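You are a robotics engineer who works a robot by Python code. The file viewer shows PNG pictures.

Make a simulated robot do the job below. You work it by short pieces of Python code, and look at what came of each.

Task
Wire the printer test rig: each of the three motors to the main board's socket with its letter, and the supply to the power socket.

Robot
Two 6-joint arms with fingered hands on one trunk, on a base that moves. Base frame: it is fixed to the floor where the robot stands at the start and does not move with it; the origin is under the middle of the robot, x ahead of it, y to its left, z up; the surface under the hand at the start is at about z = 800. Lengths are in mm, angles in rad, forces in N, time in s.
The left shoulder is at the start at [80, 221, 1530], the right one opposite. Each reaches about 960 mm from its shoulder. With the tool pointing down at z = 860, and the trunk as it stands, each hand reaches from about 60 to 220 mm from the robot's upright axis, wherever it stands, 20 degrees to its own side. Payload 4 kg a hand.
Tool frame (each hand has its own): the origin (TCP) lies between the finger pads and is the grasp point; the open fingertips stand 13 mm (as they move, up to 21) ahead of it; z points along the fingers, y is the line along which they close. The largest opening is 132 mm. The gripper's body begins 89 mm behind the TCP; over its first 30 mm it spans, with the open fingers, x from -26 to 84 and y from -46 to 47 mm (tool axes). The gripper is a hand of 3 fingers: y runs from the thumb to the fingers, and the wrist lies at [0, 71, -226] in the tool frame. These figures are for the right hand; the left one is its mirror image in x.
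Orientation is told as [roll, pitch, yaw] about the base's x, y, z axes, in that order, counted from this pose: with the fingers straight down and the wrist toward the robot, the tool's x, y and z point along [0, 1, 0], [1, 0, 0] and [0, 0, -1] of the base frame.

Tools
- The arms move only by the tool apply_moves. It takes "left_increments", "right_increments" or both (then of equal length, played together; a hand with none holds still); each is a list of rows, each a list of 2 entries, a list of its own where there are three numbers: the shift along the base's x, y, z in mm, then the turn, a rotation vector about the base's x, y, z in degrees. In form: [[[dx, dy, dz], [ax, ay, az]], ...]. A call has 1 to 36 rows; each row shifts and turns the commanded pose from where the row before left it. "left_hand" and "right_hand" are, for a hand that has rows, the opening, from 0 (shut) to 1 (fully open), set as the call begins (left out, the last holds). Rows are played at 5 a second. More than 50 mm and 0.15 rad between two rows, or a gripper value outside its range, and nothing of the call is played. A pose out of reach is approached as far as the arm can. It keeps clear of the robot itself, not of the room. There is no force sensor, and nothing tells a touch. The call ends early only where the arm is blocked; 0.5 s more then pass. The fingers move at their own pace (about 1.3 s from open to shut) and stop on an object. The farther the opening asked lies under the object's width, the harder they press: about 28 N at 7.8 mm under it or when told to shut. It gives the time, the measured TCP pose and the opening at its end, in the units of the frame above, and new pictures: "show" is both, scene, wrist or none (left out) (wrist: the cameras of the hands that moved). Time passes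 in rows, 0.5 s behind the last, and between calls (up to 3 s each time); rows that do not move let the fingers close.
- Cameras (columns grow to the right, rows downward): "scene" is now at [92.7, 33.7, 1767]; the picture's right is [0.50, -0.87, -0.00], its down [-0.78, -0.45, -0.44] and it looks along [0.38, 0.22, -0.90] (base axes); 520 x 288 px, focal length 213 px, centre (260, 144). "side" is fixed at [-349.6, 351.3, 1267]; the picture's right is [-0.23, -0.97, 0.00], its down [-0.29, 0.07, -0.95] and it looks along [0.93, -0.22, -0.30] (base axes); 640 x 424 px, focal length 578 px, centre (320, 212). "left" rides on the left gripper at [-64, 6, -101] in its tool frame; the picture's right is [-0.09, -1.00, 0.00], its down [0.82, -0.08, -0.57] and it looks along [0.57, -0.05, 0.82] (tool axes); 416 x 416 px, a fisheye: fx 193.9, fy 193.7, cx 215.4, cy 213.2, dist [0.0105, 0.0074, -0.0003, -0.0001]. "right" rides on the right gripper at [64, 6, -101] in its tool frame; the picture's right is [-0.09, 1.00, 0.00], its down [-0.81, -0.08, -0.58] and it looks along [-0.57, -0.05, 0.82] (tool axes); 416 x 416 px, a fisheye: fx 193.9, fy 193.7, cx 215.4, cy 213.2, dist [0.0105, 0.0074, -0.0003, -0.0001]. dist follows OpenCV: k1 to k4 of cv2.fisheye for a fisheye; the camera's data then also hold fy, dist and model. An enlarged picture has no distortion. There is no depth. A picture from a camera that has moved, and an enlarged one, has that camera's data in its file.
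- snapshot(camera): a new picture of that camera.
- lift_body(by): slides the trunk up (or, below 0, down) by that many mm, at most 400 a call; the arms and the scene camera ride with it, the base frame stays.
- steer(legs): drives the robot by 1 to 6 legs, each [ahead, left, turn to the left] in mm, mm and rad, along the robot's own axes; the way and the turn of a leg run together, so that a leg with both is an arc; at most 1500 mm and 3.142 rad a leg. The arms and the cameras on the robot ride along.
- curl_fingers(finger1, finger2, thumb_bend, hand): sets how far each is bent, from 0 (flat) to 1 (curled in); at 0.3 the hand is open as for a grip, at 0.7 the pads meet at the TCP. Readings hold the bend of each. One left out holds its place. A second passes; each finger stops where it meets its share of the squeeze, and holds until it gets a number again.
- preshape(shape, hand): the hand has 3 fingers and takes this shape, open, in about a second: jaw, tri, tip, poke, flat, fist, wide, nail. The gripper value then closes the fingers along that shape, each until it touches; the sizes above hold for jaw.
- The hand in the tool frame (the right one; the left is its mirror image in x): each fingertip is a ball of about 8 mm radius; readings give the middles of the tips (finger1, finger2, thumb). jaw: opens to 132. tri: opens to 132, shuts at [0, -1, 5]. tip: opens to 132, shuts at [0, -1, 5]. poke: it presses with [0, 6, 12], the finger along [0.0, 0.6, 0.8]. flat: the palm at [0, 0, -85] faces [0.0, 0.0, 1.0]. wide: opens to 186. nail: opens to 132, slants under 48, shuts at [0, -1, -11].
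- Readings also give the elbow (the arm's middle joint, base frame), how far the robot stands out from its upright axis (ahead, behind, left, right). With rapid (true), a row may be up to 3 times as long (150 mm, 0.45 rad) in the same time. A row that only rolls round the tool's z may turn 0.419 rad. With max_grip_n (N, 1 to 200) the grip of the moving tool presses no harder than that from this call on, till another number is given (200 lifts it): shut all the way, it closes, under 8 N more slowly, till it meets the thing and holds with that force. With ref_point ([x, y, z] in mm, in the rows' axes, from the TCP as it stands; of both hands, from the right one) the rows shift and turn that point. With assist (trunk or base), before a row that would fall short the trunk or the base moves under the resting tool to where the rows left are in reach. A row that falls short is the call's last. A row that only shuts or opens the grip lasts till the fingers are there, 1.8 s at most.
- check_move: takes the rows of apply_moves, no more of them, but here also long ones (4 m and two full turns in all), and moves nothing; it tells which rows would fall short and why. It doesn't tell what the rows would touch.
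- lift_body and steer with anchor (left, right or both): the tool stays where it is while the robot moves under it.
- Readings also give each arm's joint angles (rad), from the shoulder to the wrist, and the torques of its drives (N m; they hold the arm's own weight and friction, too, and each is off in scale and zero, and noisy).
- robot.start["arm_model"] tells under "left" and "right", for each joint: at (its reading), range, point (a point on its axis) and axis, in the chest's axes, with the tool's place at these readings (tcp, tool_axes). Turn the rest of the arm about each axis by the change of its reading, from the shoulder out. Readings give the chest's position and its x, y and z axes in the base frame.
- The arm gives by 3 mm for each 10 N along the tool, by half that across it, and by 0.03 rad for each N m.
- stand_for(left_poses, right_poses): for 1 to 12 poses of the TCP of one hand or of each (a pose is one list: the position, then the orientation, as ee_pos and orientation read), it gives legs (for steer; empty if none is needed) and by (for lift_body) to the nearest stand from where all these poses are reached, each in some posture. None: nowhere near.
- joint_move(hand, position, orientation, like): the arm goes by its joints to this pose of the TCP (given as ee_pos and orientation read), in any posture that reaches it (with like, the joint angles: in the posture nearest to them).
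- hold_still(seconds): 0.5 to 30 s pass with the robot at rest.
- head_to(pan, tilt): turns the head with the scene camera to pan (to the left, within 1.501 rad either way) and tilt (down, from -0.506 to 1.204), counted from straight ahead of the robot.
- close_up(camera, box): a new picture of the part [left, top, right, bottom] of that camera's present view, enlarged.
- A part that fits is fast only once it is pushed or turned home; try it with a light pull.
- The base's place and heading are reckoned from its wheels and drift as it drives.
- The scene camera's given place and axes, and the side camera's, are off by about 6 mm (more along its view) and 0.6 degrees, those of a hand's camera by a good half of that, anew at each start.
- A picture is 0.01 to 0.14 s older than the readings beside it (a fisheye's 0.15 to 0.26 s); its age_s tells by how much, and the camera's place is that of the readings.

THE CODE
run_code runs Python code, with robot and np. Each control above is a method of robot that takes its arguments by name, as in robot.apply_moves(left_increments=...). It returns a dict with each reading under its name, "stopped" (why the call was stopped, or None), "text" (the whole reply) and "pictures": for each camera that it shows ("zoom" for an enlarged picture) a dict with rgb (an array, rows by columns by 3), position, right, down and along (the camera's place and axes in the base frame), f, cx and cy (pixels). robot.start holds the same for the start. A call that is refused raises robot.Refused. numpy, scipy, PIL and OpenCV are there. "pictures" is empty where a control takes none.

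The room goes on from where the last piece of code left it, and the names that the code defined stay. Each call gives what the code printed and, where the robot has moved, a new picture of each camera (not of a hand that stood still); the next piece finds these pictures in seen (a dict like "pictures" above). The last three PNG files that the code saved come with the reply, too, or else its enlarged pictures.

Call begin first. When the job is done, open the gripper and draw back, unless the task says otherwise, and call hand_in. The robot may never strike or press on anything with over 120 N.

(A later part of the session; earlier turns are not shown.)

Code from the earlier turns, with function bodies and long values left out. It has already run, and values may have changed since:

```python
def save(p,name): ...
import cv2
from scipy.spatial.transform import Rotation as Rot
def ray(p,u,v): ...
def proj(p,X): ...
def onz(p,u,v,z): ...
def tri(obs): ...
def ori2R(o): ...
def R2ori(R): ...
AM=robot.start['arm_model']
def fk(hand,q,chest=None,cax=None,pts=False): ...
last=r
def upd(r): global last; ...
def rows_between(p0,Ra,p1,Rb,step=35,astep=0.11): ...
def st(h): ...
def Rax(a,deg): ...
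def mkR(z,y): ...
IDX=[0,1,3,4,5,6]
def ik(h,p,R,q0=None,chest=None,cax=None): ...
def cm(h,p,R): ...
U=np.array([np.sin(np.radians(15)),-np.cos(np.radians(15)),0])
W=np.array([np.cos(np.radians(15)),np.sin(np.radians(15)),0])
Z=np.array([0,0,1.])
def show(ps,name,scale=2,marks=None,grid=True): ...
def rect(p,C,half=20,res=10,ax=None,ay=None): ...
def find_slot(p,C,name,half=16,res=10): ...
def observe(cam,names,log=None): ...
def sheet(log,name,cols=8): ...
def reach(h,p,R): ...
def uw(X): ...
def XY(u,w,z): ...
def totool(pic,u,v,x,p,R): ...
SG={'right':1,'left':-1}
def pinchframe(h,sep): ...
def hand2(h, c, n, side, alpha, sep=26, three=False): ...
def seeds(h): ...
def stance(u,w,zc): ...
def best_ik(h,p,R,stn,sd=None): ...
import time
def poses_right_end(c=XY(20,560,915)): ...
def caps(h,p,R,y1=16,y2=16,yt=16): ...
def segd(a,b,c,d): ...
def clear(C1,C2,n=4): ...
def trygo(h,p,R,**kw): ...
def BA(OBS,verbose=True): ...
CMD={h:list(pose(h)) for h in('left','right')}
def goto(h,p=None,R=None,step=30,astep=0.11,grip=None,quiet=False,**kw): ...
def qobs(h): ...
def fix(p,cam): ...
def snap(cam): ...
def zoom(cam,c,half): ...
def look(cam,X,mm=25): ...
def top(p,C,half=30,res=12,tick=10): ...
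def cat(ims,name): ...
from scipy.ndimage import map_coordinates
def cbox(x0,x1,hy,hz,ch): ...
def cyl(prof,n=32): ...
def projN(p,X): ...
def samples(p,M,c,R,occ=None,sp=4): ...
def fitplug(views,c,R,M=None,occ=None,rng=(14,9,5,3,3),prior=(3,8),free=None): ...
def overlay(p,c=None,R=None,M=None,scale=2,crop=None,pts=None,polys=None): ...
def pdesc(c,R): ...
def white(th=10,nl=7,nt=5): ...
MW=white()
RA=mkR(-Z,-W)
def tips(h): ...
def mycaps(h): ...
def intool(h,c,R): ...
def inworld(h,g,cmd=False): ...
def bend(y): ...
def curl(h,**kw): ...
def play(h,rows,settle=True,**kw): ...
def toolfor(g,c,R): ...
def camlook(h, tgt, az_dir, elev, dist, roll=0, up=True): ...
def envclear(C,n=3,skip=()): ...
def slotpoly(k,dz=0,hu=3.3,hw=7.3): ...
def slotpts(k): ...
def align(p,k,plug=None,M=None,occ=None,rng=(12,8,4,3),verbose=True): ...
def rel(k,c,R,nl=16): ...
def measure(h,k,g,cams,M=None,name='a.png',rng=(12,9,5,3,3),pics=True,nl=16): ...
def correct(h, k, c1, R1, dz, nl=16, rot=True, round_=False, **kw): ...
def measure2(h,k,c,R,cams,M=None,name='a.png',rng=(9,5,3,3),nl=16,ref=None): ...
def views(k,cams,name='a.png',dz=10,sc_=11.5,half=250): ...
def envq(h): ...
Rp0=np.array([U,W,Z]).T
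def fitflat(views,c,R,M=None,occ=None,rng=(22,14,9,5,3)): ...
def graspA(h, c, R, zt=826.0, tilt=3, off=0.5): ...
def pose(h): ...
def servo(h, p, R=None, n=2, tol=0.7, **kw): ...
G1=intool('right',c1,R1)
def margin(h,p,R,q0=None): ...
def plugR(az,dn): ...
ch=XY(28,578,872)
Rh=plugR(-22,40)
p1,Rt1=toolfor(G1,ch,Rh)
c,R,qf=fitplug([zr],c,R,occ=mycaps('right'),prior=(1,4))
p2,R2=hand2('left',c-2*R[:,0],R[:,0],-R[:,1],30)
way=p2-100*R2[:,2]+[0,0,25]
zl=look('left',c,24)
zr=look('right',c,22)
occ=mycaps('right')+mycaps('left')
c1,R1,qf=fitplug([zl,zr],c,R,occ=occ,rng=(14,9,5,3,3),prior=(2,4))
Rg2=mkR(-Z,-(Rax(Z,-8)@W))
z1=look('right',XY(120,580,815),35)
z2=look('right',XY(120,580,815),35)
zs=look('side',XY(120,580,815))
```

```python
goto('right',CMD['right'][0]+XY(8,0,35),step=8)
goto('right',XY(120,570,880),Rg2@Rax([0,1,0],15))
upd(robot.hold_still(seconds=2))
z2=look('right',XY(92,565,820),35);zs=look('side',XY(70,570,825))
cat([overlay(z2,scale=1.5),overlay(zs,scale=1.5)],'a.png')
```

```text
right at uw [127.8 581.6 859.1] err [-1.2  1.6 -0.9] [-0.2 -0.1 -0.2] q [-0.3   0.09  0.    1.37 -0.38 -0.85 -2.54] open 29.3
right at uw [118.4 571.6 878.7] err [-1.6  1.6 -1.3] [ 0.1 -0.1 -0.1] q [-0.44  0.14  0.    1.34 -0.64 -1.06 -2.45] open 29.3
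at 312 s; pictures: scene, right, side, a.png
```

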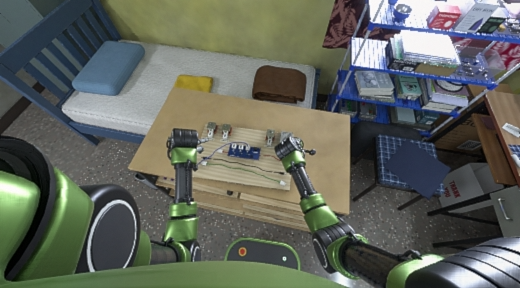

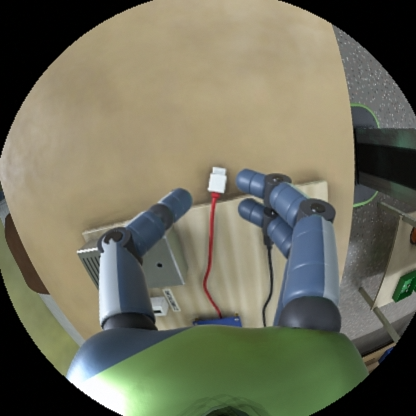

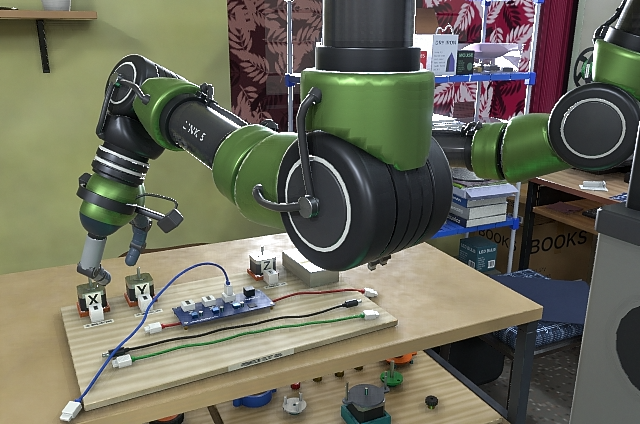

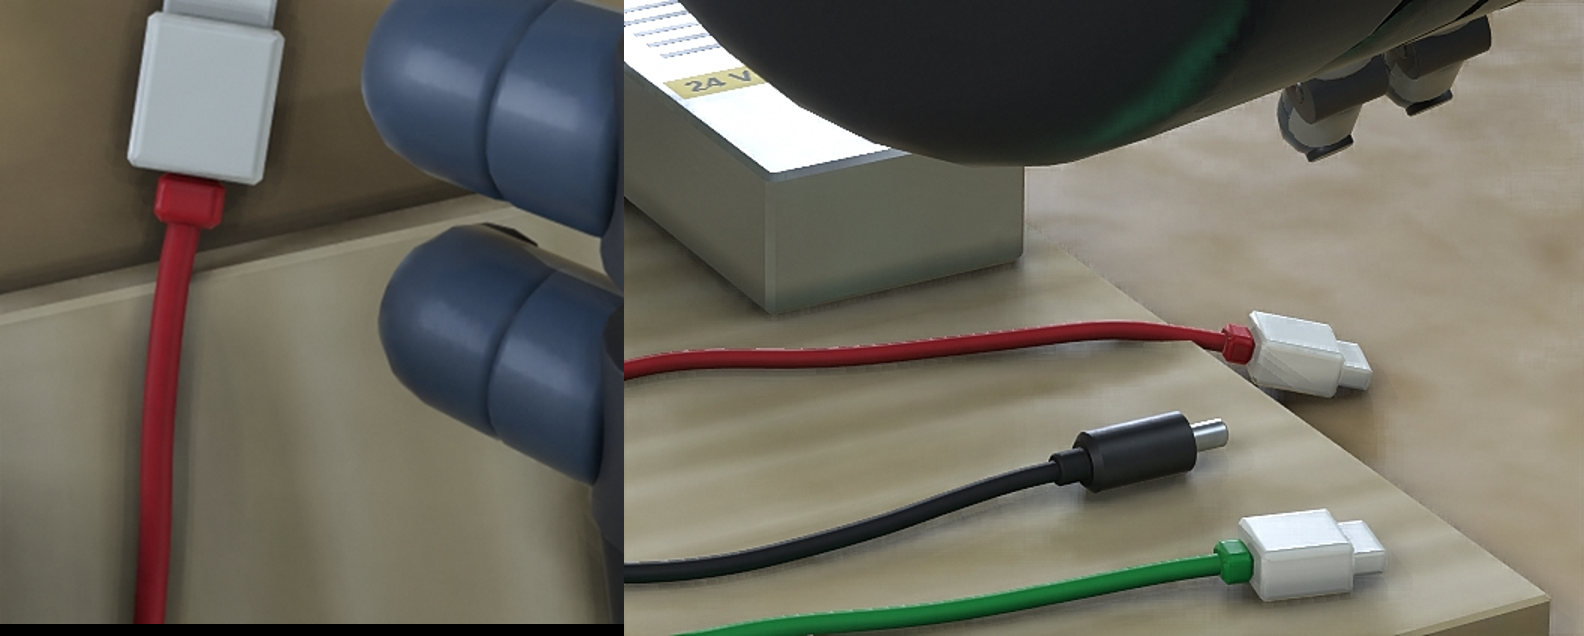

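```python
X0,res=tri([(z2,205/1.5,100/1.5),(zs,(1295-624)/1.5,355/1.5)]);print(uw(X0),res)
z2=look('right',X0,26);zs=look('side',X0)
c,R,qf=fitplug([z2,zs],X0,plugR(-18,18),occ=mycaps('right'),rng=(22,16,10,6,3,3),prior=(4,10));print(pdesc(c,R),qf)
cat([overlay(z2,c,R,scale=1.5),overlay(zs,c,R,scale=4,crop=(c,310))],'a.png')
```

```text
[116.884 570.962 806.573] [0.989 0.989]
c [116.3 571.7 806.6] n [ 0.907 -0.356 -0.227] a [0.369 0.929 0.02 ] b [ 0.203 -0.102  0.974] (175, 0.37, 0.86)
at 312 s; pictures: a.png
```

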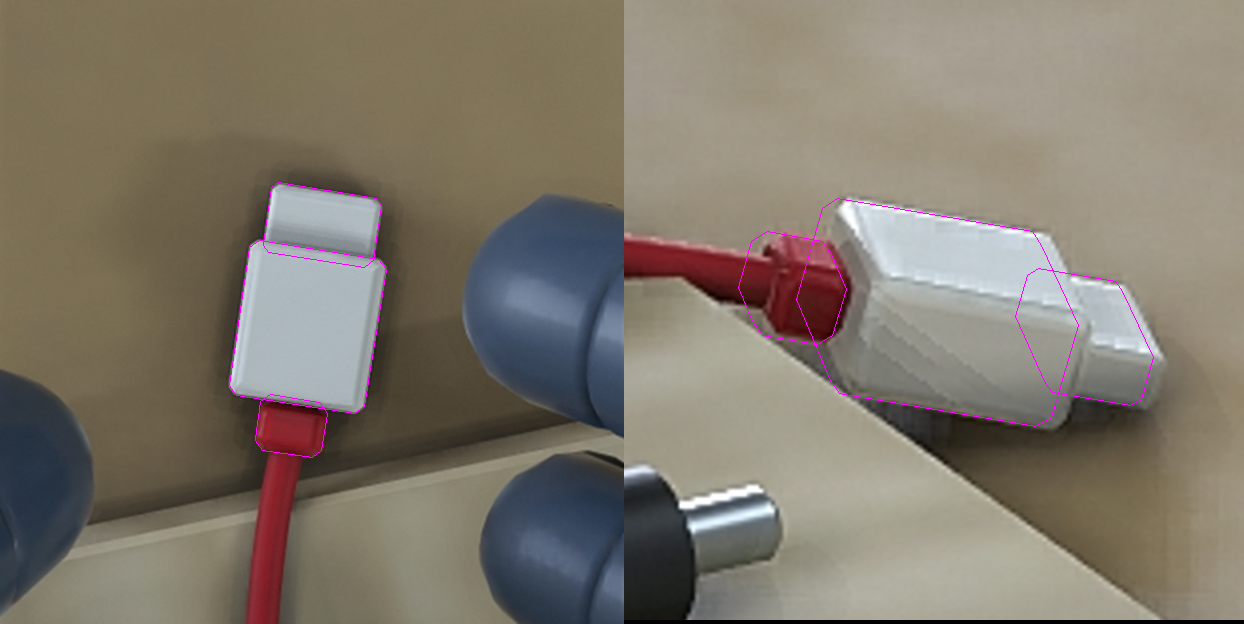

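```python
cred,Rred=c,R
goto('right',XY(60,480,890),RA,step=25)
upd(robot.preshape(shape='nail',hand='right'))
play('right',[[[0,0,0],[0,0,0]]]*2,right_hand=26/132)
goto('right',XY(58,480,850),RA,step=15)
z1=look('right',XY(60,479,817),30)
top(z1,XY(60,479,821),25,12).save('b.png')
c,R,qf=fitflat([z1],XY(61,479,816.7),Rax(Z,-15)@Rp0,occ=mycaps('right'),rng=(30,22,14,9,5,3));print(pdesc(c,R),qf)
overlay(z1,c,R,scale=1.3).save('a.png')
pO,RO=camlook('left',XY(60,480,830),Rax(Z,-10)@-U,22,260,0)
print(uw(pO),margin('left',pO,RO),envclear(caps('left',pO,RO,74,74,75)),reach('left',pO,RO)[1])
```

```text
right at uw [ 59.  481.7 887.6] err [-1.   1.7 -2.4] [-0.  -0.2 -0.1] q [-0.55 -0.11  0.    1.68 -0.42 -0.99 -2.45] open 29.3
right at uw [ 57.9 480.6 849. ] err [-0.1  0.6 -1. ] [-0.1 -0.2 -0.1] q [-0.56 -0.09  0.    1.54 -0.46 -0.89 -2.39] open 25.1
c [ 58.  479.  816.7] n [ 0.967 -0.257  0.   ] a [0.257 0.967 0.   ] b [0. 0. 1.] (135, 0.03, 0.92)
[-70.095 502.779 877.867] (-1, array([-0.161, -0.089,  0.   ,  1.603,  0.407, -0.881, -3.002])) [(41.5, 't2', 'pcb'), (50.7, 't2', 'base'), (53.4, 'f12', 'base')] left hand would fall short: row 16, 17, 18 (row 16: joint 6 at its end (1 is at the shoulder); short by 13.0 mm and 0.122 rad; another posture of the arm reaches the last pose; with assist the robot looks for a place from which the rows are in reach)
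left fingertips at the last pose, as now bent (base frame): [[447.0, 203.0, 868.0], [396.0, 180.0, 884.0], [491.0, 196.0, 873.0]]
at 320 s; pictures: scene, right, side, b.png, a.png
```

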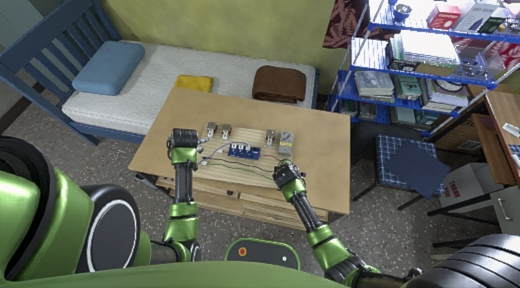

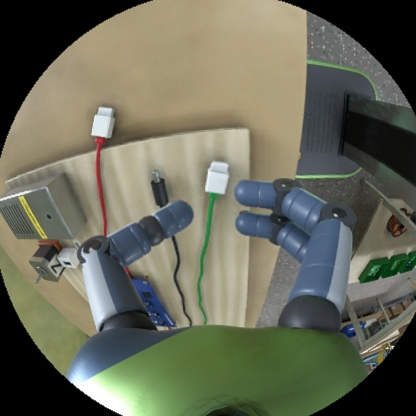

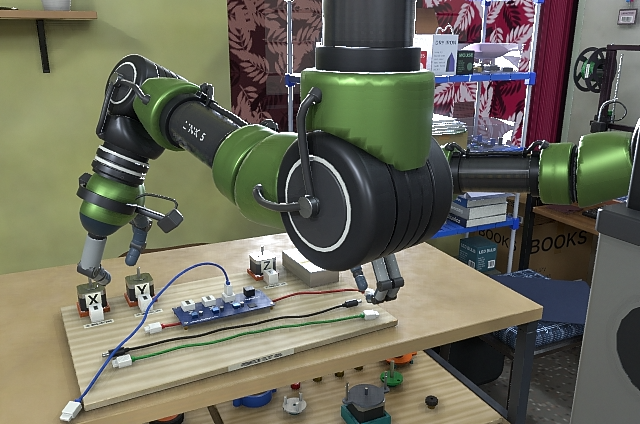

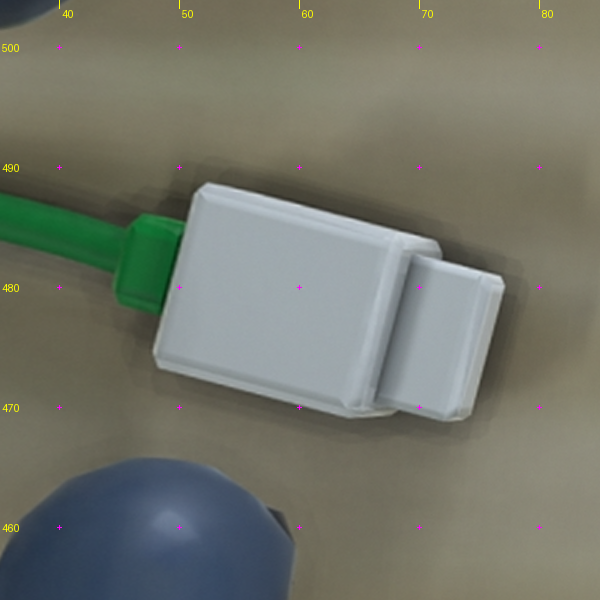

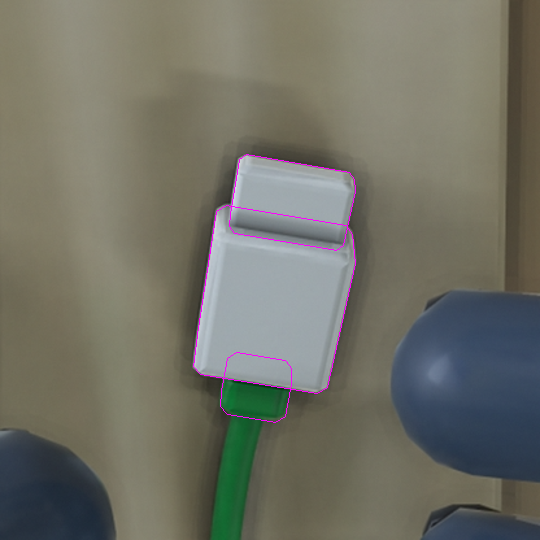

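```python
def graspN(h,c,R,zs=812.0,tilt=3):
    p,Rt=graspA(h,c,R,826,tilt)
    return np.r_[c[:2],zs+9.2]-Rt@np.array([0,-0.5,-10.8]),Rt
def obs_search(h,tgt,azs,els,dists,rolls,other=None,op=(74,74,75),minenv=12,minclr=15,top=4):
    out=[]
    for az in azs:
      for el in els:
        for ds in dists:
          for ro in rolls:
            p,R=camlook(h,tgt,Rax(Z,az)@U,el,ds,ro);C=caps(h,p,R,*op)
            ec=envclear(C,1)[0][0]
            if ec<minenv: continue
            hc=clear(C,other,1)[0][0] if other else 99
            if hc<minclr: continue
            m,q=margin(h,p,R)
            if m<0.08: continue
            out.append((np.abs(q-np.array(last[h+'_joint angles'])).sum()-2*min(m,.4),(az,el,ds,ro),m,ec,hc,p,R))
    out.sort(key=lambda t:t[0])
    for o in out[:top]: print(o[1:5],uw(o[5]).round())
    return [(o[5],o[6]) for o in out]
pg,Rg=graspN('right',c,R)
O=obs_search('left',XY(58,479,830),[170,185],[20],[220],range(-180,180,30),caps('right',pg,Rg))
for pO,RO in O[:4]:
    if trygo('left',pO,RO): break
servo('right',pg+[0,0,5],Rg,step=8)
T0=envq('right')
goto('right',CMD['right'][0]+[0,0,-5.6],step=3);print((envq('right')-T0).round(1),[(R.T@(t-c)).round(1) for t in tips('right')])
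za=look('left',c+[0,0,5],35)
play('right',[[[0,0,0],[0,0,0]]]*3,right_hand=0.0,max_grip_n=5)
zb_=look('left',c+[0,0,5],35);print(last['right_fingertips'])
goto('right',CMD['right'][0]+[0,0,24],step=8);print(last['right_fingertips'])
zc=look('left',c+[0,0,29],35);zd=look('right',c+[0,0,24],24)
cat([overlay(za,scale=1.6),overlay(zb_,scale=1.6)],'a.png');cat([overlay(zc,scale=1.6),overlay(zd,scale=1.6)],'b.png')
```

```text
right servo at [ 57.9 478.2 814.9] err [ 0.2  0.2 -0.5] q [-0.58 -0.01  0.    1.37 -0.58 -0.98 -2.06]
right at uw [ 57.2 477.8 809.9] err [-0.7  0.5 -0.9] [-0.3 -0.3 -0. ] q [-0.58 -0.01  0.    1.35 -0.59 -0.96 -2.05] open 25.4
[ 0.6 -2.1 -0.1 -0.9 -0.  -0.4 -0.1] [array([ 10.6, -21.3,   5.3]), array([-13.4, -21.3,   5. ]), array([-0.2, 19.8,  4. ])]
[[12.7, 12.6, -10.9], [-12.1, 12.1, -11.3], [-0.2, -16.4, -11.7]]
right at uw [ 56.5 477.8 833.5] err [-1.3  0.4 -1.3] [-0.3 -0.3 -0. ] q [-0.58 -0.03  0.    1.45 -0.56 -1.03 -2.1 ] open 12.3
[[12.7, 12.6, -10.9], [-12.1, 12.1, -11.3], [-0.2, -16.4, -11.7]]
at 327 s; pictures: scene, right, side, a.png, b.png
```

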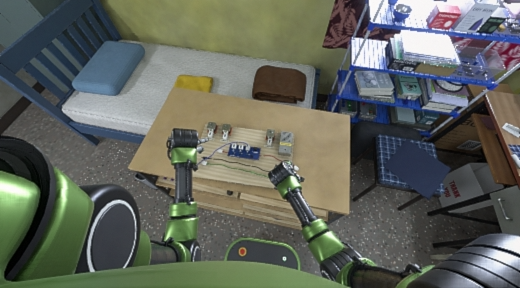

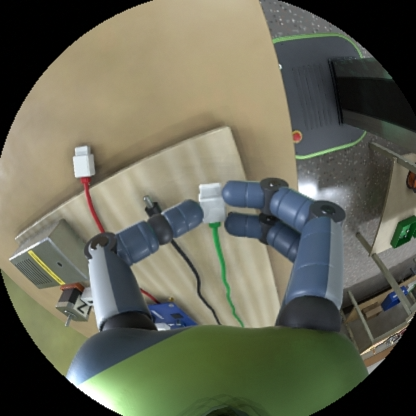

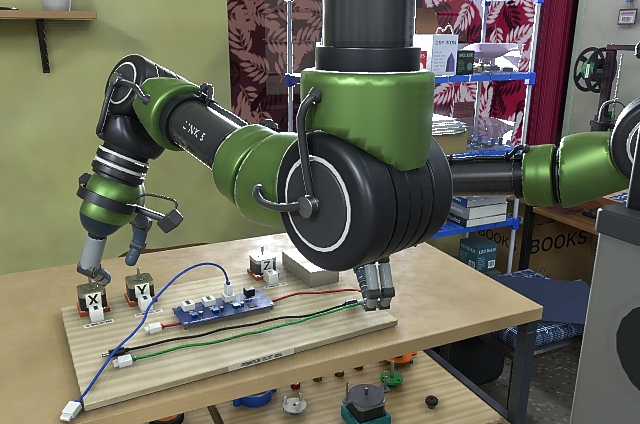

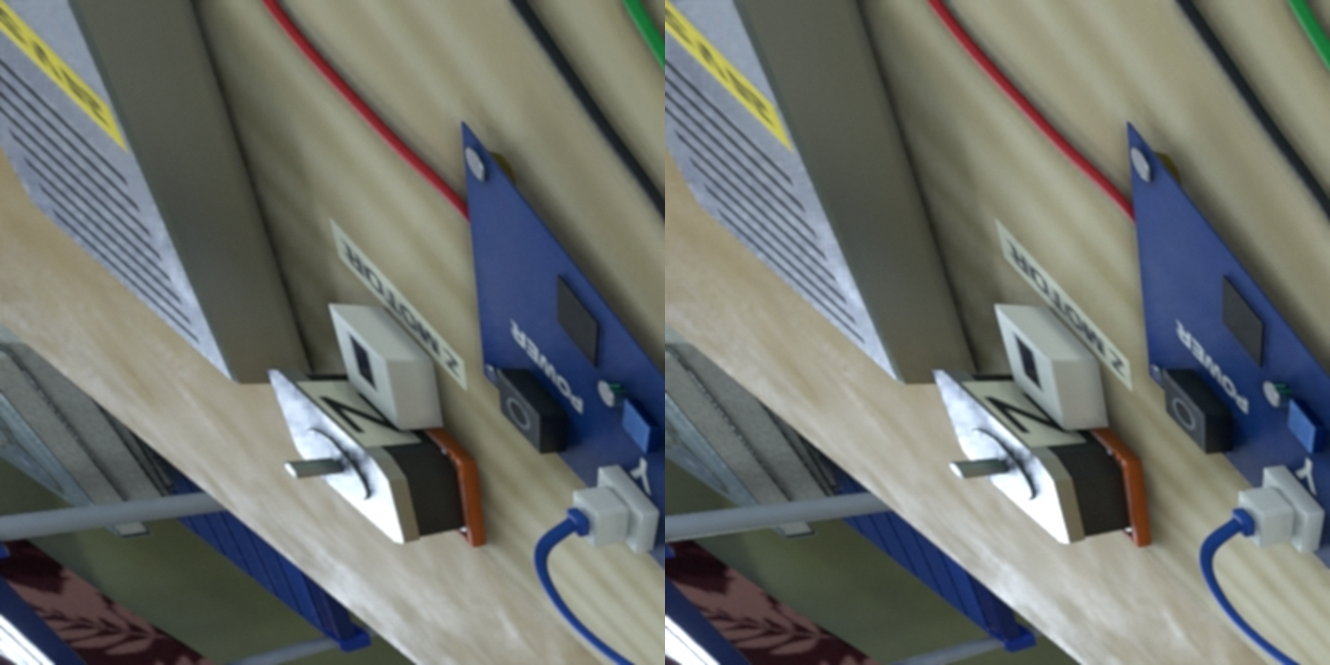

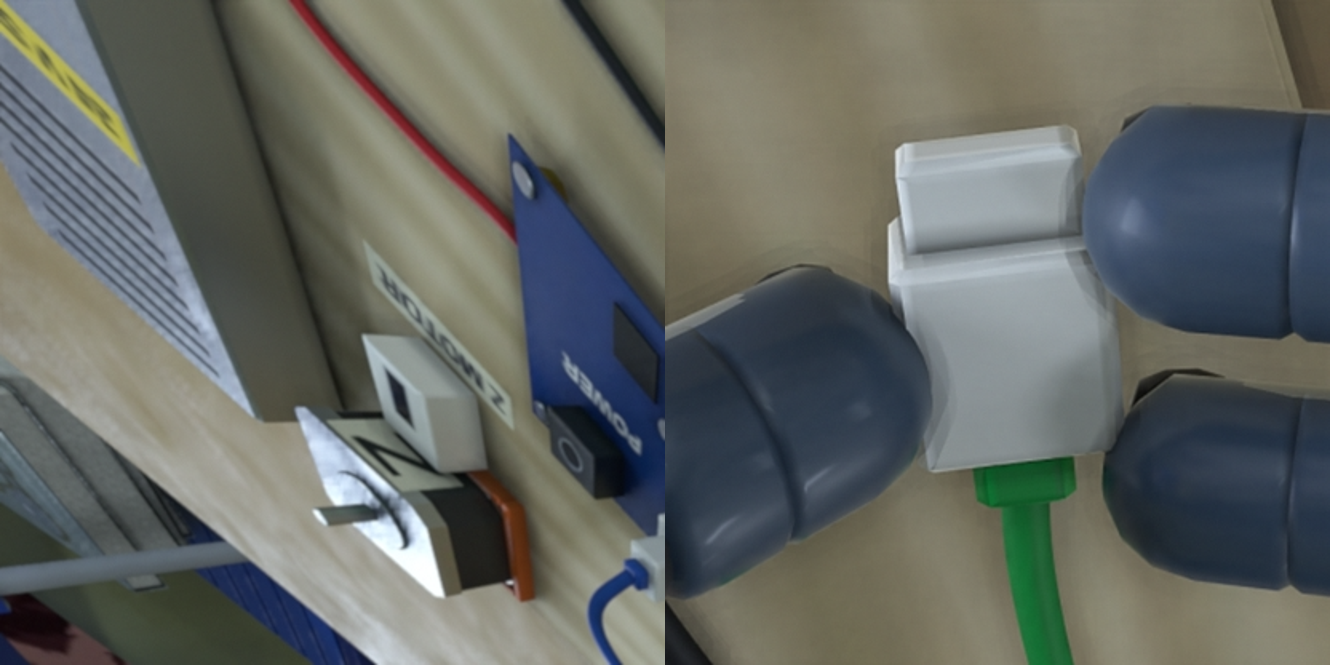

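```python
def inhand(h,g,M=None,rng=(9,5,3,3),prior=(1.5,5)):
    c,R=inworld(h,g);z=look(h,c,22);c,R,qf=fitplug([z],c,R,M,occ=mycaps('right')+mycaps('left'),rng=rng,prior=prior);g2=intool(h,c,R)
    print('in',h,g2[0].round(1),'rot change',np.degrees(Rot.from_matrix(g2[1]@g[1].T).as_rotvec()).round(1),qf,'tips',last[h+'_fingertips'],'t',last['time_s'])
    return g2,overlay(z,c,R,M,scale=1.1)
cg,Rgr=c,R
g0=intool('right',c+23.7*Z,R);g1,i1=inhand('right',g0)
p1,Rt1=toolfor(g1,XY(35,490,875),plugR(-15,45))
trygo('right',p1,Rt1,step=10,astep=0.08);g2,i2=inhand('right',g1)
upd(robot.hold_still(seconds=12));g3,i3=inhand('right',g2)
cat([i1,i2,i3],'a.png')
```

```text
in right [ 0.  -0.7 -5.6] rot change [2.6 0.7 0.1] (148, 0.05, 0.86) tips [[12.7, 12.6, -10.9], [-12.1, 12.1, -11.3], [-0.2, -16.4, -11.7]] t 327.0
right at uw [ 30.7 490.6 867.9] err [-0.2  0.8 -3.3] [ 0.  -0.1 -0.1] q [-0.22 -0.2   0.    1.52  0.61 -0.46 -2.83] open 11.0
in right [ 0.5 -0.3 -5.2] rot change [-6.6  3.3 -0.5] (141, 0.48, 0.84) tips [[12.7, 12.6, -10.9], [-12.1, 12.1, -11.3], [0.2, -14.7, -12.1]] t 330.1
in right [-0.  -0.3 -5.5] rot change [ 7.  -3.1  0.4] (140, 0.4, 0.9) tips [[12.1, 14.4, -9.6], [-11.3, 13.9, -11.3], [0.2, -14.7, -12.1]] t 342.1
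at 342 s; pictures: scene, right, side, a.png
```

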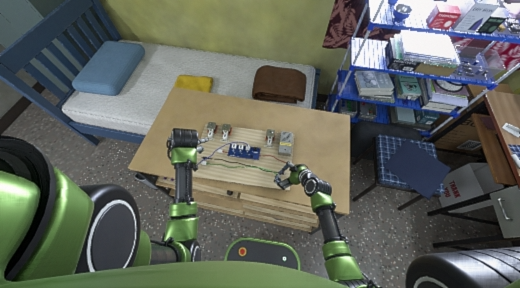

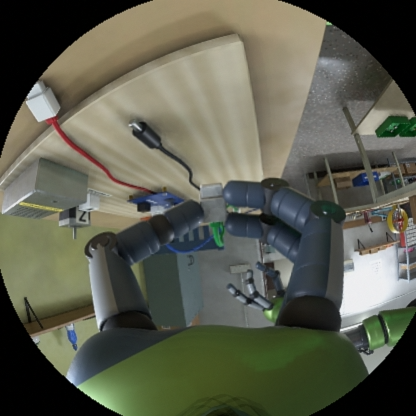

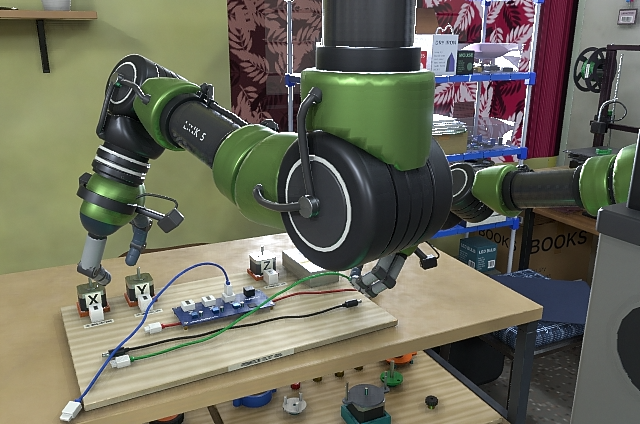

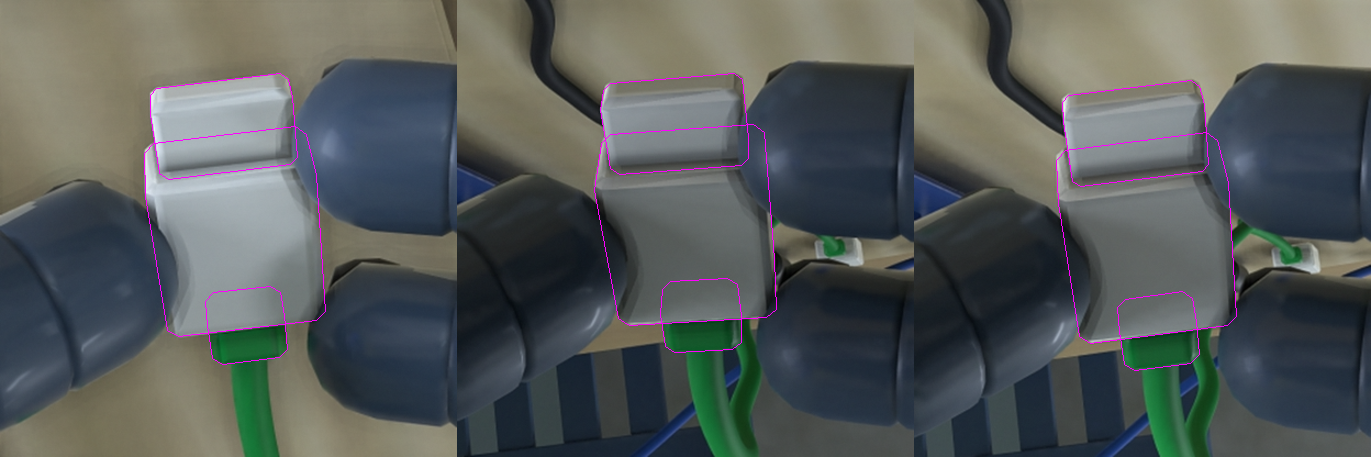

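```python
def goto(h,p=None,R=None,step=30,astep=0.11,grip=None,quiet=False,sync=None,**kw):
    p0,Ra=CMD[h]
    if p is None:p=p0
    if R is None:R=Ra
    rows=rows_between(p0,Ra,p,R,step,astep)
    if grip is not None: kw[h+'_hand']=grip
    if sync is None: sync=np.linalg.norm(p-p0)>25 and p[2]>835
    stp=play(h,rows,**kw)
    if kw.get('settle',True):
        p1,Rb=pose(h);e=p1-p;rv=Rot.from_matrix(Rb@R.T).as_rotvec()
        if not quiet or np.linalg.norm(e)>3: print(h,'at uw',uw(p1).round(1),'err',uw(e).round(1),np.degrees(rv).round(1),'q',np.array(last[h+'_joint angles']).round(2))
        if sync and not stp:
            CMD[h][0]=CMD[h][0]+0.6*e;CMD[h][1]=Rot.from_rotvec(0.4*rv).as_matrix()@CMD[h][1]
    return stp
CMD['right'][0]=pose('right')[0]
trygo('right',pg+[0,0,25],Rg,step=10,astep=0.08)
servo('right',pg+[0,0,1],Rg,step=6)
play('right',[[[0,0,0],[0,0,0]]]*2,right_hand=26/132)
goto('right',CMD['right'][0]+[0,0,45],step=10)
Rn=Rax(np.cross(-W,Z),3)@Rax(Z,3)@RA
trygo('right',XY(122,572,850),Rn,grip=36/132)
servo('right',XY(122,572,806),Rn,step=10)
print([uw(t).round(1) for t in tips('right')],envclear(mycaps('right'),3,skip=('table',)))
z1=look('right',XY(116,572,808),36);overlay(z1,scale=1.5,pts=tips('right')).save('a.png')
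```

```text
right at uw [ 56.7 478.  836.3] err [-1.1  0.1  0.8] [ 0.  -0.1  0.1] q [-0.58 -0.03  0.    1.46 -0.55 -1.03 -2.11]
right servo at [ 59.  477.  811.9] err [ 1.3 -1.   0.5] q [-0.58 -0.02  0.    1.36 -0.58 -0.96 -2.06]
right at uw [ 58.6 477.1 855.4] err [ 1.  -0.3 -0.2] [ 0.  -0.1  0.1] q [-0.58 -0.05  0.    1.53 -0.54 -1.08 -2.14]
right at uw [123.3 573.2 850.5] err [1.3 1.2 0.5] [-0.1 -0.  -0.4] q [-0.28  0.09  0.    1.36 -0.19 -0.83 -2.82]
right servo at [121.8 573.1 806.4] err [-0.2  1.1  0.4] q [-0.28  0.13  0.    1.17 -0.22 -0.68 -2.79]
[array([134.6, 549.1, 817.9]), array([111.4, 547.5, 817.5]), array([120.5, 600.9, 817. ])] [(6.1, 'f22', 'base'), (7.3, 'f21', 'base'), (14.0, 't1', 'base')]
at 359 s; pictures: scene, right, side, a.png
```

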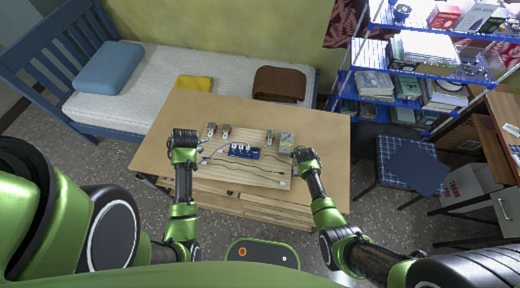

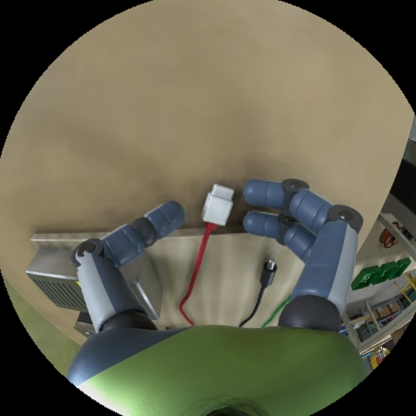

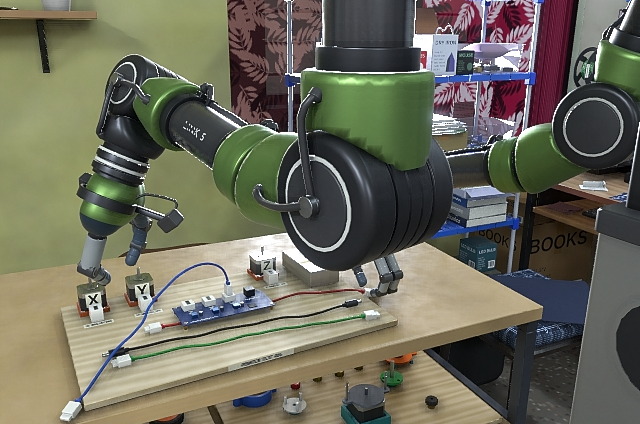

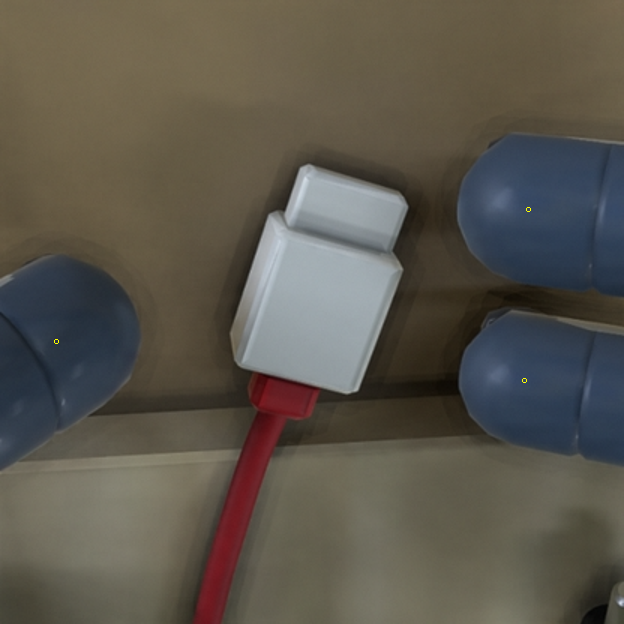

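```python
T0=envq('right')
goto('right',CMD['right'][0]+XY(-2.5,0,-6.5),step=3);print((envq('right')-T0).round(1))
goto('right',CMD['right'][0]+XY(0,34,0),step=6);print((envq('right')-T0).round(1))
goto('right',CMD['right'][0]+XY(0,-8,0),step=4)
print([uw(t).round(1) for t in tips('right')],envclear(mycaps('right'),3,skip=('table',)))
z1=look('right',XY(119,597,808),30);zs=look('side',XY(119,597,808))
c,R,qf=fitplug([z1],XY(119,597,807),plugR(-5,13),occ=mycaps('right'),rng=(22,16,10,6,3,3),prior=(2,8));print(pdesc(c,R),qf)
overlay(z1,c,R,scale=1.5,pts=tips('right')).save('a.png')
```

```text
right at uw [120.7 571.8 799.4] err [ 0.1 -0.3 -0.5] [-0.2 -0.   0.2] q [-0.28  0.14  0.    1.14 -0.23 -0.66 -2.77]
[-0.1 -0.   0.4 -0.1  0.  -0.1  0. ]
right at uw [119.5 604.5 799.6] err [-1.2 -1.7 -0.4] [-0.2 -0.   0.1] q [-0.26  0.25  0.    1.   -0.22 -0.62 -2.79]
[ 0.4  1.7  0.4 -0.   0.  -0.   0. ]
right at uw [119.2 596.8 800.3] err [-1.4 -1.3  0.3] [-0.1  0.1  0. ] q [-0.27  0.22  0.    1.03 -0.22 -0.63 -2.79]
[array([132.1, 572. , 813.2]), array([108.9, 571.1, 811.4]), array([117.9, 624.6, 810.9])] [(2.9, 'f21', 'base'), (3.6, 'f22', 'base'), (10.8, 't1', 'base')]
c [118.7 594.1 806.9] n [ 0.962 -0.182 -0.203] a [0.186 0.983 0.001] b [ 0.199 -0.039  0.979] (136, 0.04, 0.99)
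at 364 s; pictures: scene, right, side, a.png
```

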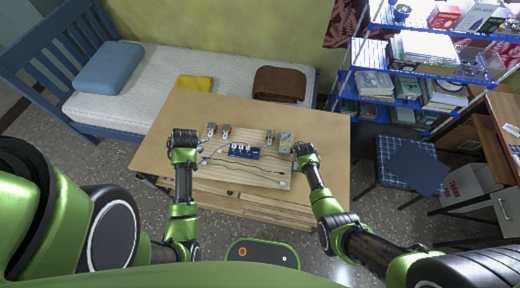

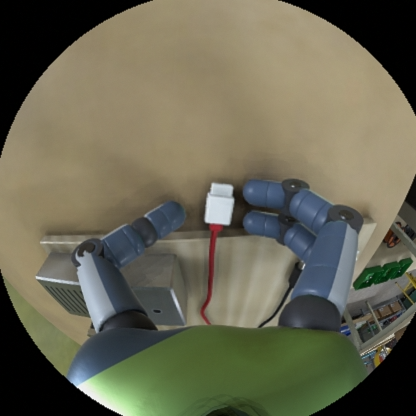

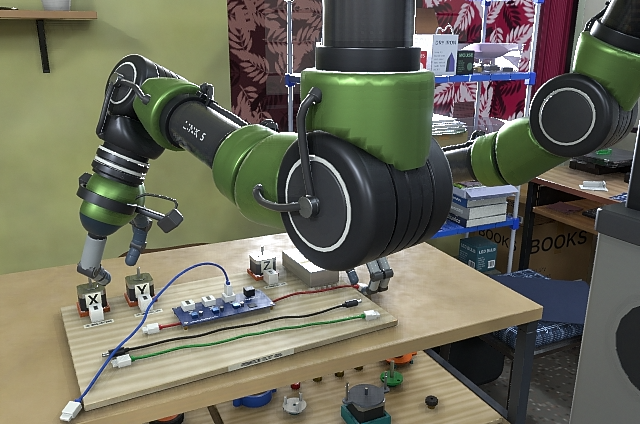

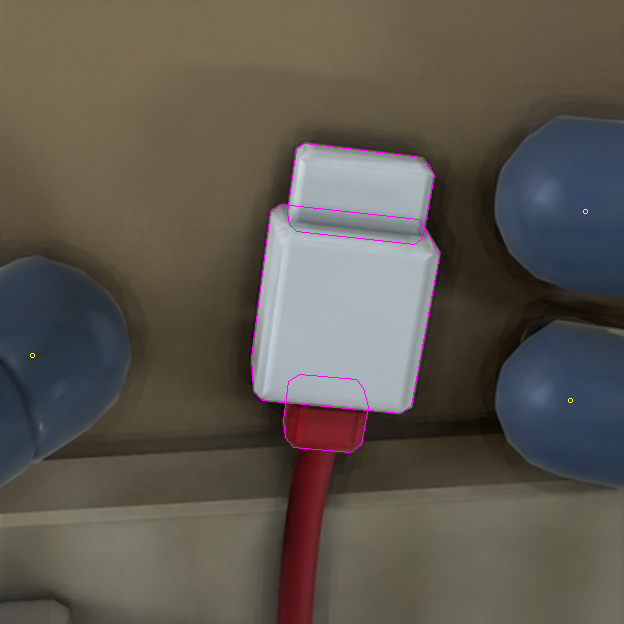

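```python
p,_=pose('right')
goto('right',CMD['right'][0]+(XY(118.8,595,797.9)-p),Rax(Z,-2)@CMD['right'][1],step=3);print((envq('right')-T0).round(1))
print([(R.T@(t-c)).round(1) for t in tips('right')])
play('right',[[[0,0,0],[0,0,0]]]*3,right_hand=0.0,max_grip_n=5)
print(last['right_fingertips'])
goto('right',CMD['right'][0]+[0,0,28],step=8)
gN=(np.array([0,-0.7,-6.5]),np.diag([1.,-1,-1]))
G1,i1=inhand('right',gN,rng=(16,12,9,5,3,3),prior=(2,8));print(G1[1])
i1.save('a.png')
```

```text
right at uw [118.6 596.5 800.4] err [-1.6  0.1  2.8] [-0.1 -0.1  0.1] q [-0.27  0.22  0.    1.03 -0.26 -0.64 -2.72]
[ 0.2 -1.1  0.  -2.   0.2 -0.5  0.1]
[array([ 14.3, -20.3,   9.5]), array([ -7.6, -24.7,   3.1]), array([-6.8, 29.6,  2.9])]
[[11.9, 14.9, -10.3], [-12.2, 13.5, -10.8], [0.1, -15.0, -11.5]]
right at uw [119.4 595.5 825.8] err [-0.8 -0.9  0.2] [-0.2  0.2  0.1] q [-0.27  0.18  0.    1.16 -0.23 -0.74 -2.76]
in right [-12.2  -1.3  14.3] rot change [  5.4 -24.6   3.3] (81, 1.06, 0.57) tips [[11.9, 14.9, -10.3], [-12.2, 13.5, -10.8], [0.1, -15.0, -11.5]] t 369.5
[[ 0.908  0.076  0.413]
 [ 0.036 -0.994  0.104]
 [ 0.418 -0.08  -0.905]]
at 370 s; pictures: scene, right, side, a.png
```

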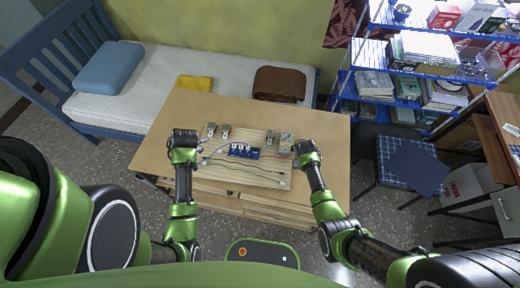

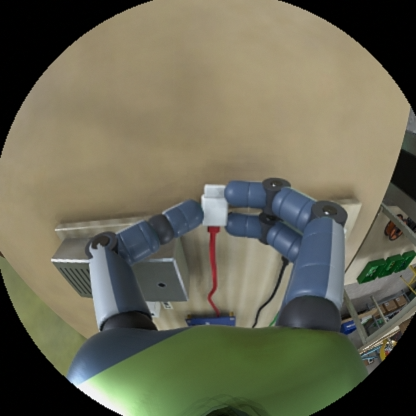

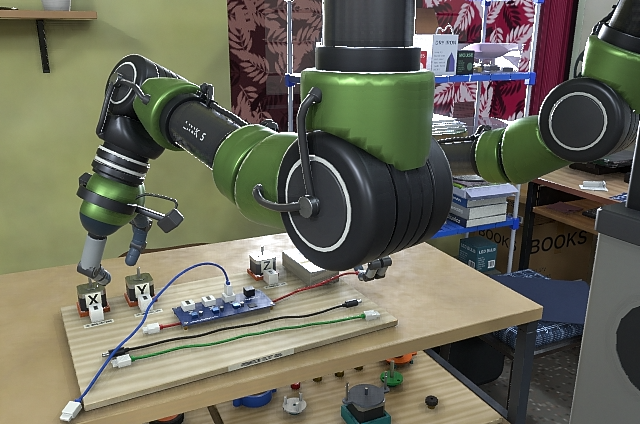

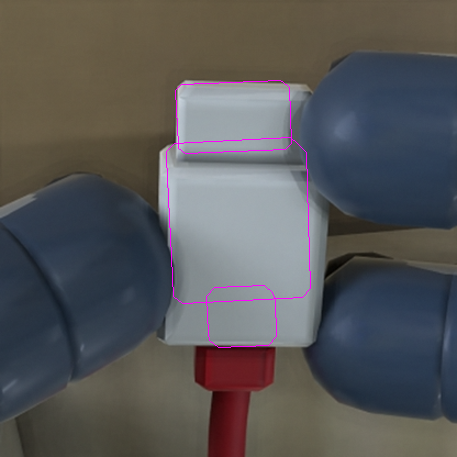

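```python
def multifit(V,c,R,M=None,n=14,sp=2.0,sa=8,prior=(2,8),seed=0,rng=(8,5,3,3)):
    rs=np.random.RandomState(seed);occ=mycaps('right')+mycaps('left');out=[]
    for i in range(n):
        c0=c+(rs.randn(3)*sp if i else 0);R0_=Rot.from_rotvec(np.radians(rs.randn(3)*sa*(i>0))).as_matrix()@R
        try: c1,R1,qf=fitplug(V,c0,R0_,M,occ=occ,rng=rng,prior=prior)
        except Exception as e: continue
        pen=(np.linalg.norm(c1-c)/(4*sp))**2*0.1+(np.degrees(np.linalg.norm(Rot.from_matrix(R1@R.T).as_rotvec()))/(4*sa))**2*0.1
        out.append((qf[2]-0.1*qf[1]-pen,c1,R1,qf))
    out.sort(key=lambda t:-t[0])
    return out[0][1:]
gN=(np.array([-0.5,0,-7.5]),Rax([0,1,0],-12)@np.diag([1.,-1,-1]))
c,R=inworld('right',gN);print(pdesc(c,R))
z=look('right',c,22)
c,R,qf=multifit([z],c,R);G1=intool('right',c,R);print(pdesc(c,R),qf,G1)
overlay(z,c,R,scale=1.3).save('a.png')
```

```text
c [118.9 595.9 833.3] n [ 0.978  0.007 -0.208] a [-0.019  0.998 -0.056] b [0.207 0.059 0.977]
c [119.3 595.1 832.2] n [ 0.995 -0.095  0.027] a [ 0.097  0.994 -0.058] b [-0.021  0.06   0.998] (90, 0.48, 0.76) (array([-0.129,  0.725, -6.302]), array([[ 0.993,  0.115, -0.02 ],
       [ 0.115, -0.993, -0.004],
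       [-0.02 ,  0.002, -1.   ]]))
at 370 s; pictures: a.png
```

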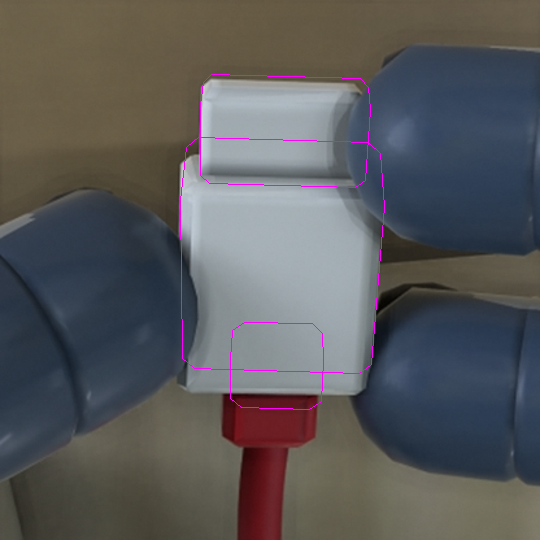

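```python
def escore(V,c,R,M,occ):
    sc=[]
    for p in V:
        im=cv2.GaussianBlur(p['rgb'].astype(np.float32),(0,0),1.0)
        X,N=samples(p,M,c,R,occ)
        if len(X)<3: continue
        q=projN(p,c+X@R.T);pts=q[:,None]+np.array([-1.2,1.2])[None,:,None]*N[:,None]
        v=np.stack([map_coordinates(im[...,ch],[pts[...,1],pts[...,0]],order=1,mode='nearest') for ch in range(3)],-1)
        dv=v[:,1]-v[:,0];g=np.linalg.norm(dv,axis=1)+2*np.linalg.norm(dv-dv.mean(1,keepdims=True),axis=1)
        sc.append(np.tanh(g/30))
    sc=np.concatenate(sc);return sc.sum()/(len(sc)+15)
def multifit(V,c,R,M=None,n=16,sp=1.5,sa=7,prior=(2,8),seed=0):
    M=M or MW;rs=np.random.RandomState(seed);occ=mycaps('right')+mycaps('left');out=[]
    for i in range(n):
        c0=c+(rs.randn(3)*sp if i>1 else 0);R0_=Rot.from_rotvec(np.radians(rs.randn(3)*sa*(i>1))).as_matrix()@R
        try: c1,R1,qf=fitplug(V,c0,R0_,M,occ=occ,rng=(20,12,6,3,3) if i%2 else (8,5,3,3),prior=prior)
        except Exception as e: continue
        pen=(np.linalg.norm(c1-c)/(4*sp))**2*0.04+(np.degrees(np.linalg.norm(Rot.from_matrix(R1@R.T).as_rotvec()))/(4*sa))**2*0.04
        s=escore(V,c1,R1,M,occ);out.append((s-pen,c1,R1,qf+(round(float(s),2),)))
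    out.sort(key=lambda t:-t[0])
    return out[0][1:]
c,R=inworld('right',gN);c=c-1.0*U
t0=time.time();c,R,qf=multifit([z],c,R);G1=intool('right',c,R);print(pdesc(c,R),qf,G1,time.time()-t0)
overlay(z,c,R,scale=1.3).save('a.png')
```

```text
c [118.6 595.6 833.8] n [ 0.969 -0.123 -0.214] a [ 0.126  0.992 -0.001] b [ 0.212 -0.026  0.977] (154, 0.06, 0.92, 0.72) (array([-0.792,  0.287, -7.952]), array([[ 0.967,  0.145,  0.212],
       [ 0.129, -0.988,  0.085],
       [ 0.221, -0.054, -0.974]])) 4.589196681976318
at 370 s; pictures: a.png
```

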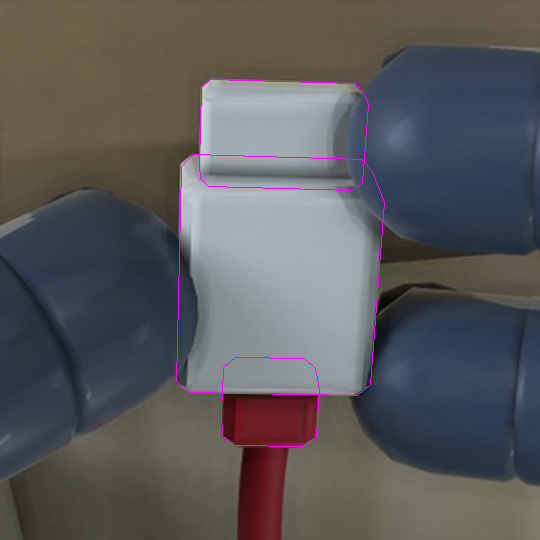

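```python
def caps(h,p,R,y1=16,y2=16,yt=16,nail=False):
    s=SG[h];C=[]
    def fing(x,y):
        t=(y-16)/58
        pip=np.array([x,40+12*t,-39-5*t]);dip=np.array([x,29+38*t,-11-4*t]);tip=np.array([x,y,5.]);mcp=np.array([x,26,-84.])
        if nail: tip=np.array([x,y,-10.8]);dip=np.array([x,y+21,-13.]);pip=np.array([x,50+.5*(y-14),-41.])
        return [(mcp,pip,10.),(pip,dip,9.3),(dip,tip,8.)]
    for nme,L in(('f1',fing(12*s,y1)),('f2',fing(-12*s,y2))): C+=[(nme+str(i),)+c for i,c in enumerate(L)]
    t=(yt-16)/58
    k=np.array([0,-48-8*t,-35-4*t]);ip=np.array([0,-27-40*t,-12-3*t]);tip=np.array([0,-yt,4.]);b=np.array([0,-33,-80.])
    if nail: tip=np.array([0,-yt,-11.8]);ip=np.array([0,-yt-17,-20.]);k=np.array([0,-58-.5*(yt-15),-39.])
    C+=[('t0',b,k,11.),('t1',k,ip,9.5),('t2',ip,tip,8.)]
    C+=[('palm',np.array([0,-20,-113.]),np.array([0,20,-113.]),28.),('cam',np.array([s*30,6,-125.]),np.array([s*66,6,-108.]),19.),('wr',np.array([0,10,-140.]),np.array([0,71,-226.]),45.)]
    return [(n,p+R@a,p+R@b,rr) for n,a,b,rr in C]
def mycaps(h):
    t=last[h+'_fingertips'];return caps(h,*pose(h),t[0][1],t[1][1],-t[2][1],nail=t[2][2]<-6 and last[h+'_shape']=='nail')
def ho_pre(h1,h2,g,M=None,alpha=30,s=2,side=None,ways=(),sep=26):
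    c,R=inworld(h1,g);zr=look(h1,c,22);c,R,qf=multifit([zr],c,R,M,n=8,sp=1,sa=5);print(pdesc(c,R),qf,intool(h1,c,R)[0].round(1))
    sd=-R[:,1]*np.sign(R[:,1]@W) if side is None else side
    p2,R2=hand2(h2,c-s*R[:,0],R[:,0],sd,alpha,sep)
    print('clear',clear(mycaps(h1),caps(h2,p2,R2,11.5,74,12),3),clear(mycaps(h1),caps(h2,p2,R2,20,74,21),2),envclear(caps(h2,p2,R2,20,74,21),2))
    curl(h2,finger1=bend(19),thumb_bend=bend(19),finger2=0.3)
    for wp in list(ways)+[p2-90*R2[:,2]+[0,0,10]]:
        if not trygo(h2,wp,R2): return None
    if not trygo(h2,p2-35*R2[:,2],R2,step=15): return None
    zl=look(h2,c,24);zr=look(h1,c,22)
    c1,R1,qf=multifit([zl,zr],c,R,M,n=8,sp=1,sa=3,prior=(2,4));print(pdesc(c1,R1),qf,intool(h1,c1,R1)[0].round(1))
    cat([overlay(zl,c1,R1,M,scale=1.4,pts=tips(h2)),overlay(zr,c1,R1,M,scale=1.4)],'a.png')
    return c1,R1
ch=XY(55,572,880);Rh=plugR(-15,45);p1,Rt1=toolfor(G1,ch,Rh);print(margin('right',p1,Rt1),margin('right',p1-50*Rt1[:,2],Rt1)[0])
goto('right',XY(100,580,850),step=12)
if trygo('right',p1,Rt1,step=8,astep=0.07):
    out=ho_pre('right','left',G1,ways=[XY(-170,500,960)])
```

```text
(0.16, array([-0.204,  0.011,  0.   ,  1.391,  0.352, -0.552, -2.838])) 0.13
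right at uw [ 99.3 578.6 850.5] err [-0.7 -1.4  0.5] [-0.1  0.1  0. ] q [-0.33  0.13  0.    1.3  -0.26 -0.83 -2.71]
right at uw [ 50.4 572.8 871.3] err [-1.1 -0.1 -1.6] [0.  0.2 0. ] q [-0.2   0.    0.    1.41  0.35 -0.56 -2.83]
c [ 52.3 572.2 878.1] n [ 0.705 -0.197 -0.681] a [0.285 0.959 0.018] b [ 0.649 -0.206  0.732] (127, 0.34, 0.8, 0.77) [-1.9  0.2 -6.8]
clear [(-7.6, 't0', 'f22'), (2.2, 't2', 'f12'), (3.0, 'f22', 'f12')] [(-7.6, 't0', 'f22'), (5.3, 't2', 'f12')] [(40.2, 't0', 'base'), (41.7, 't1', 'base')]
left tips [[-11.7, 19.8, 5.6], [11.5, 74.2, 4.9], [-0.1, -20.0, 4.4]] [0.63, 0.3, 0.63]
left at uw [-170.5  500.5  959.8] err [-0.5  0.5 -0.2] [-0.3 -0.1  0.2] q [ 0.3  -0.1   0.    1.77  0.26 -1.66 -1.44]
left at uw [-22.5 550.3 944.5] err [-0.2  1.3 -0.1] [-0.1 -0.   0.3] q [-0.13 -0.    0.    1.62  0.23 -1.51 -1.04]
left at uw [ 17.9 566.4 902.5] err [-1.1  0.4 -0.1] [-0.2  0.   0.3] q [-0.22  0.07  0.    1.41  0.22 -1.36 -0.97]
c [ 51.6 572.4 877.6] n [ 0.659 -0.193 -0.727] a [0.299 0.954 0.018] b [ 0.69  -0.229  0.686] (136, 0.5, 0.81, 0.72) [-2.6  0.1 -5.9]
at 382 s; pictures: scene, right, left, side, a.png
```

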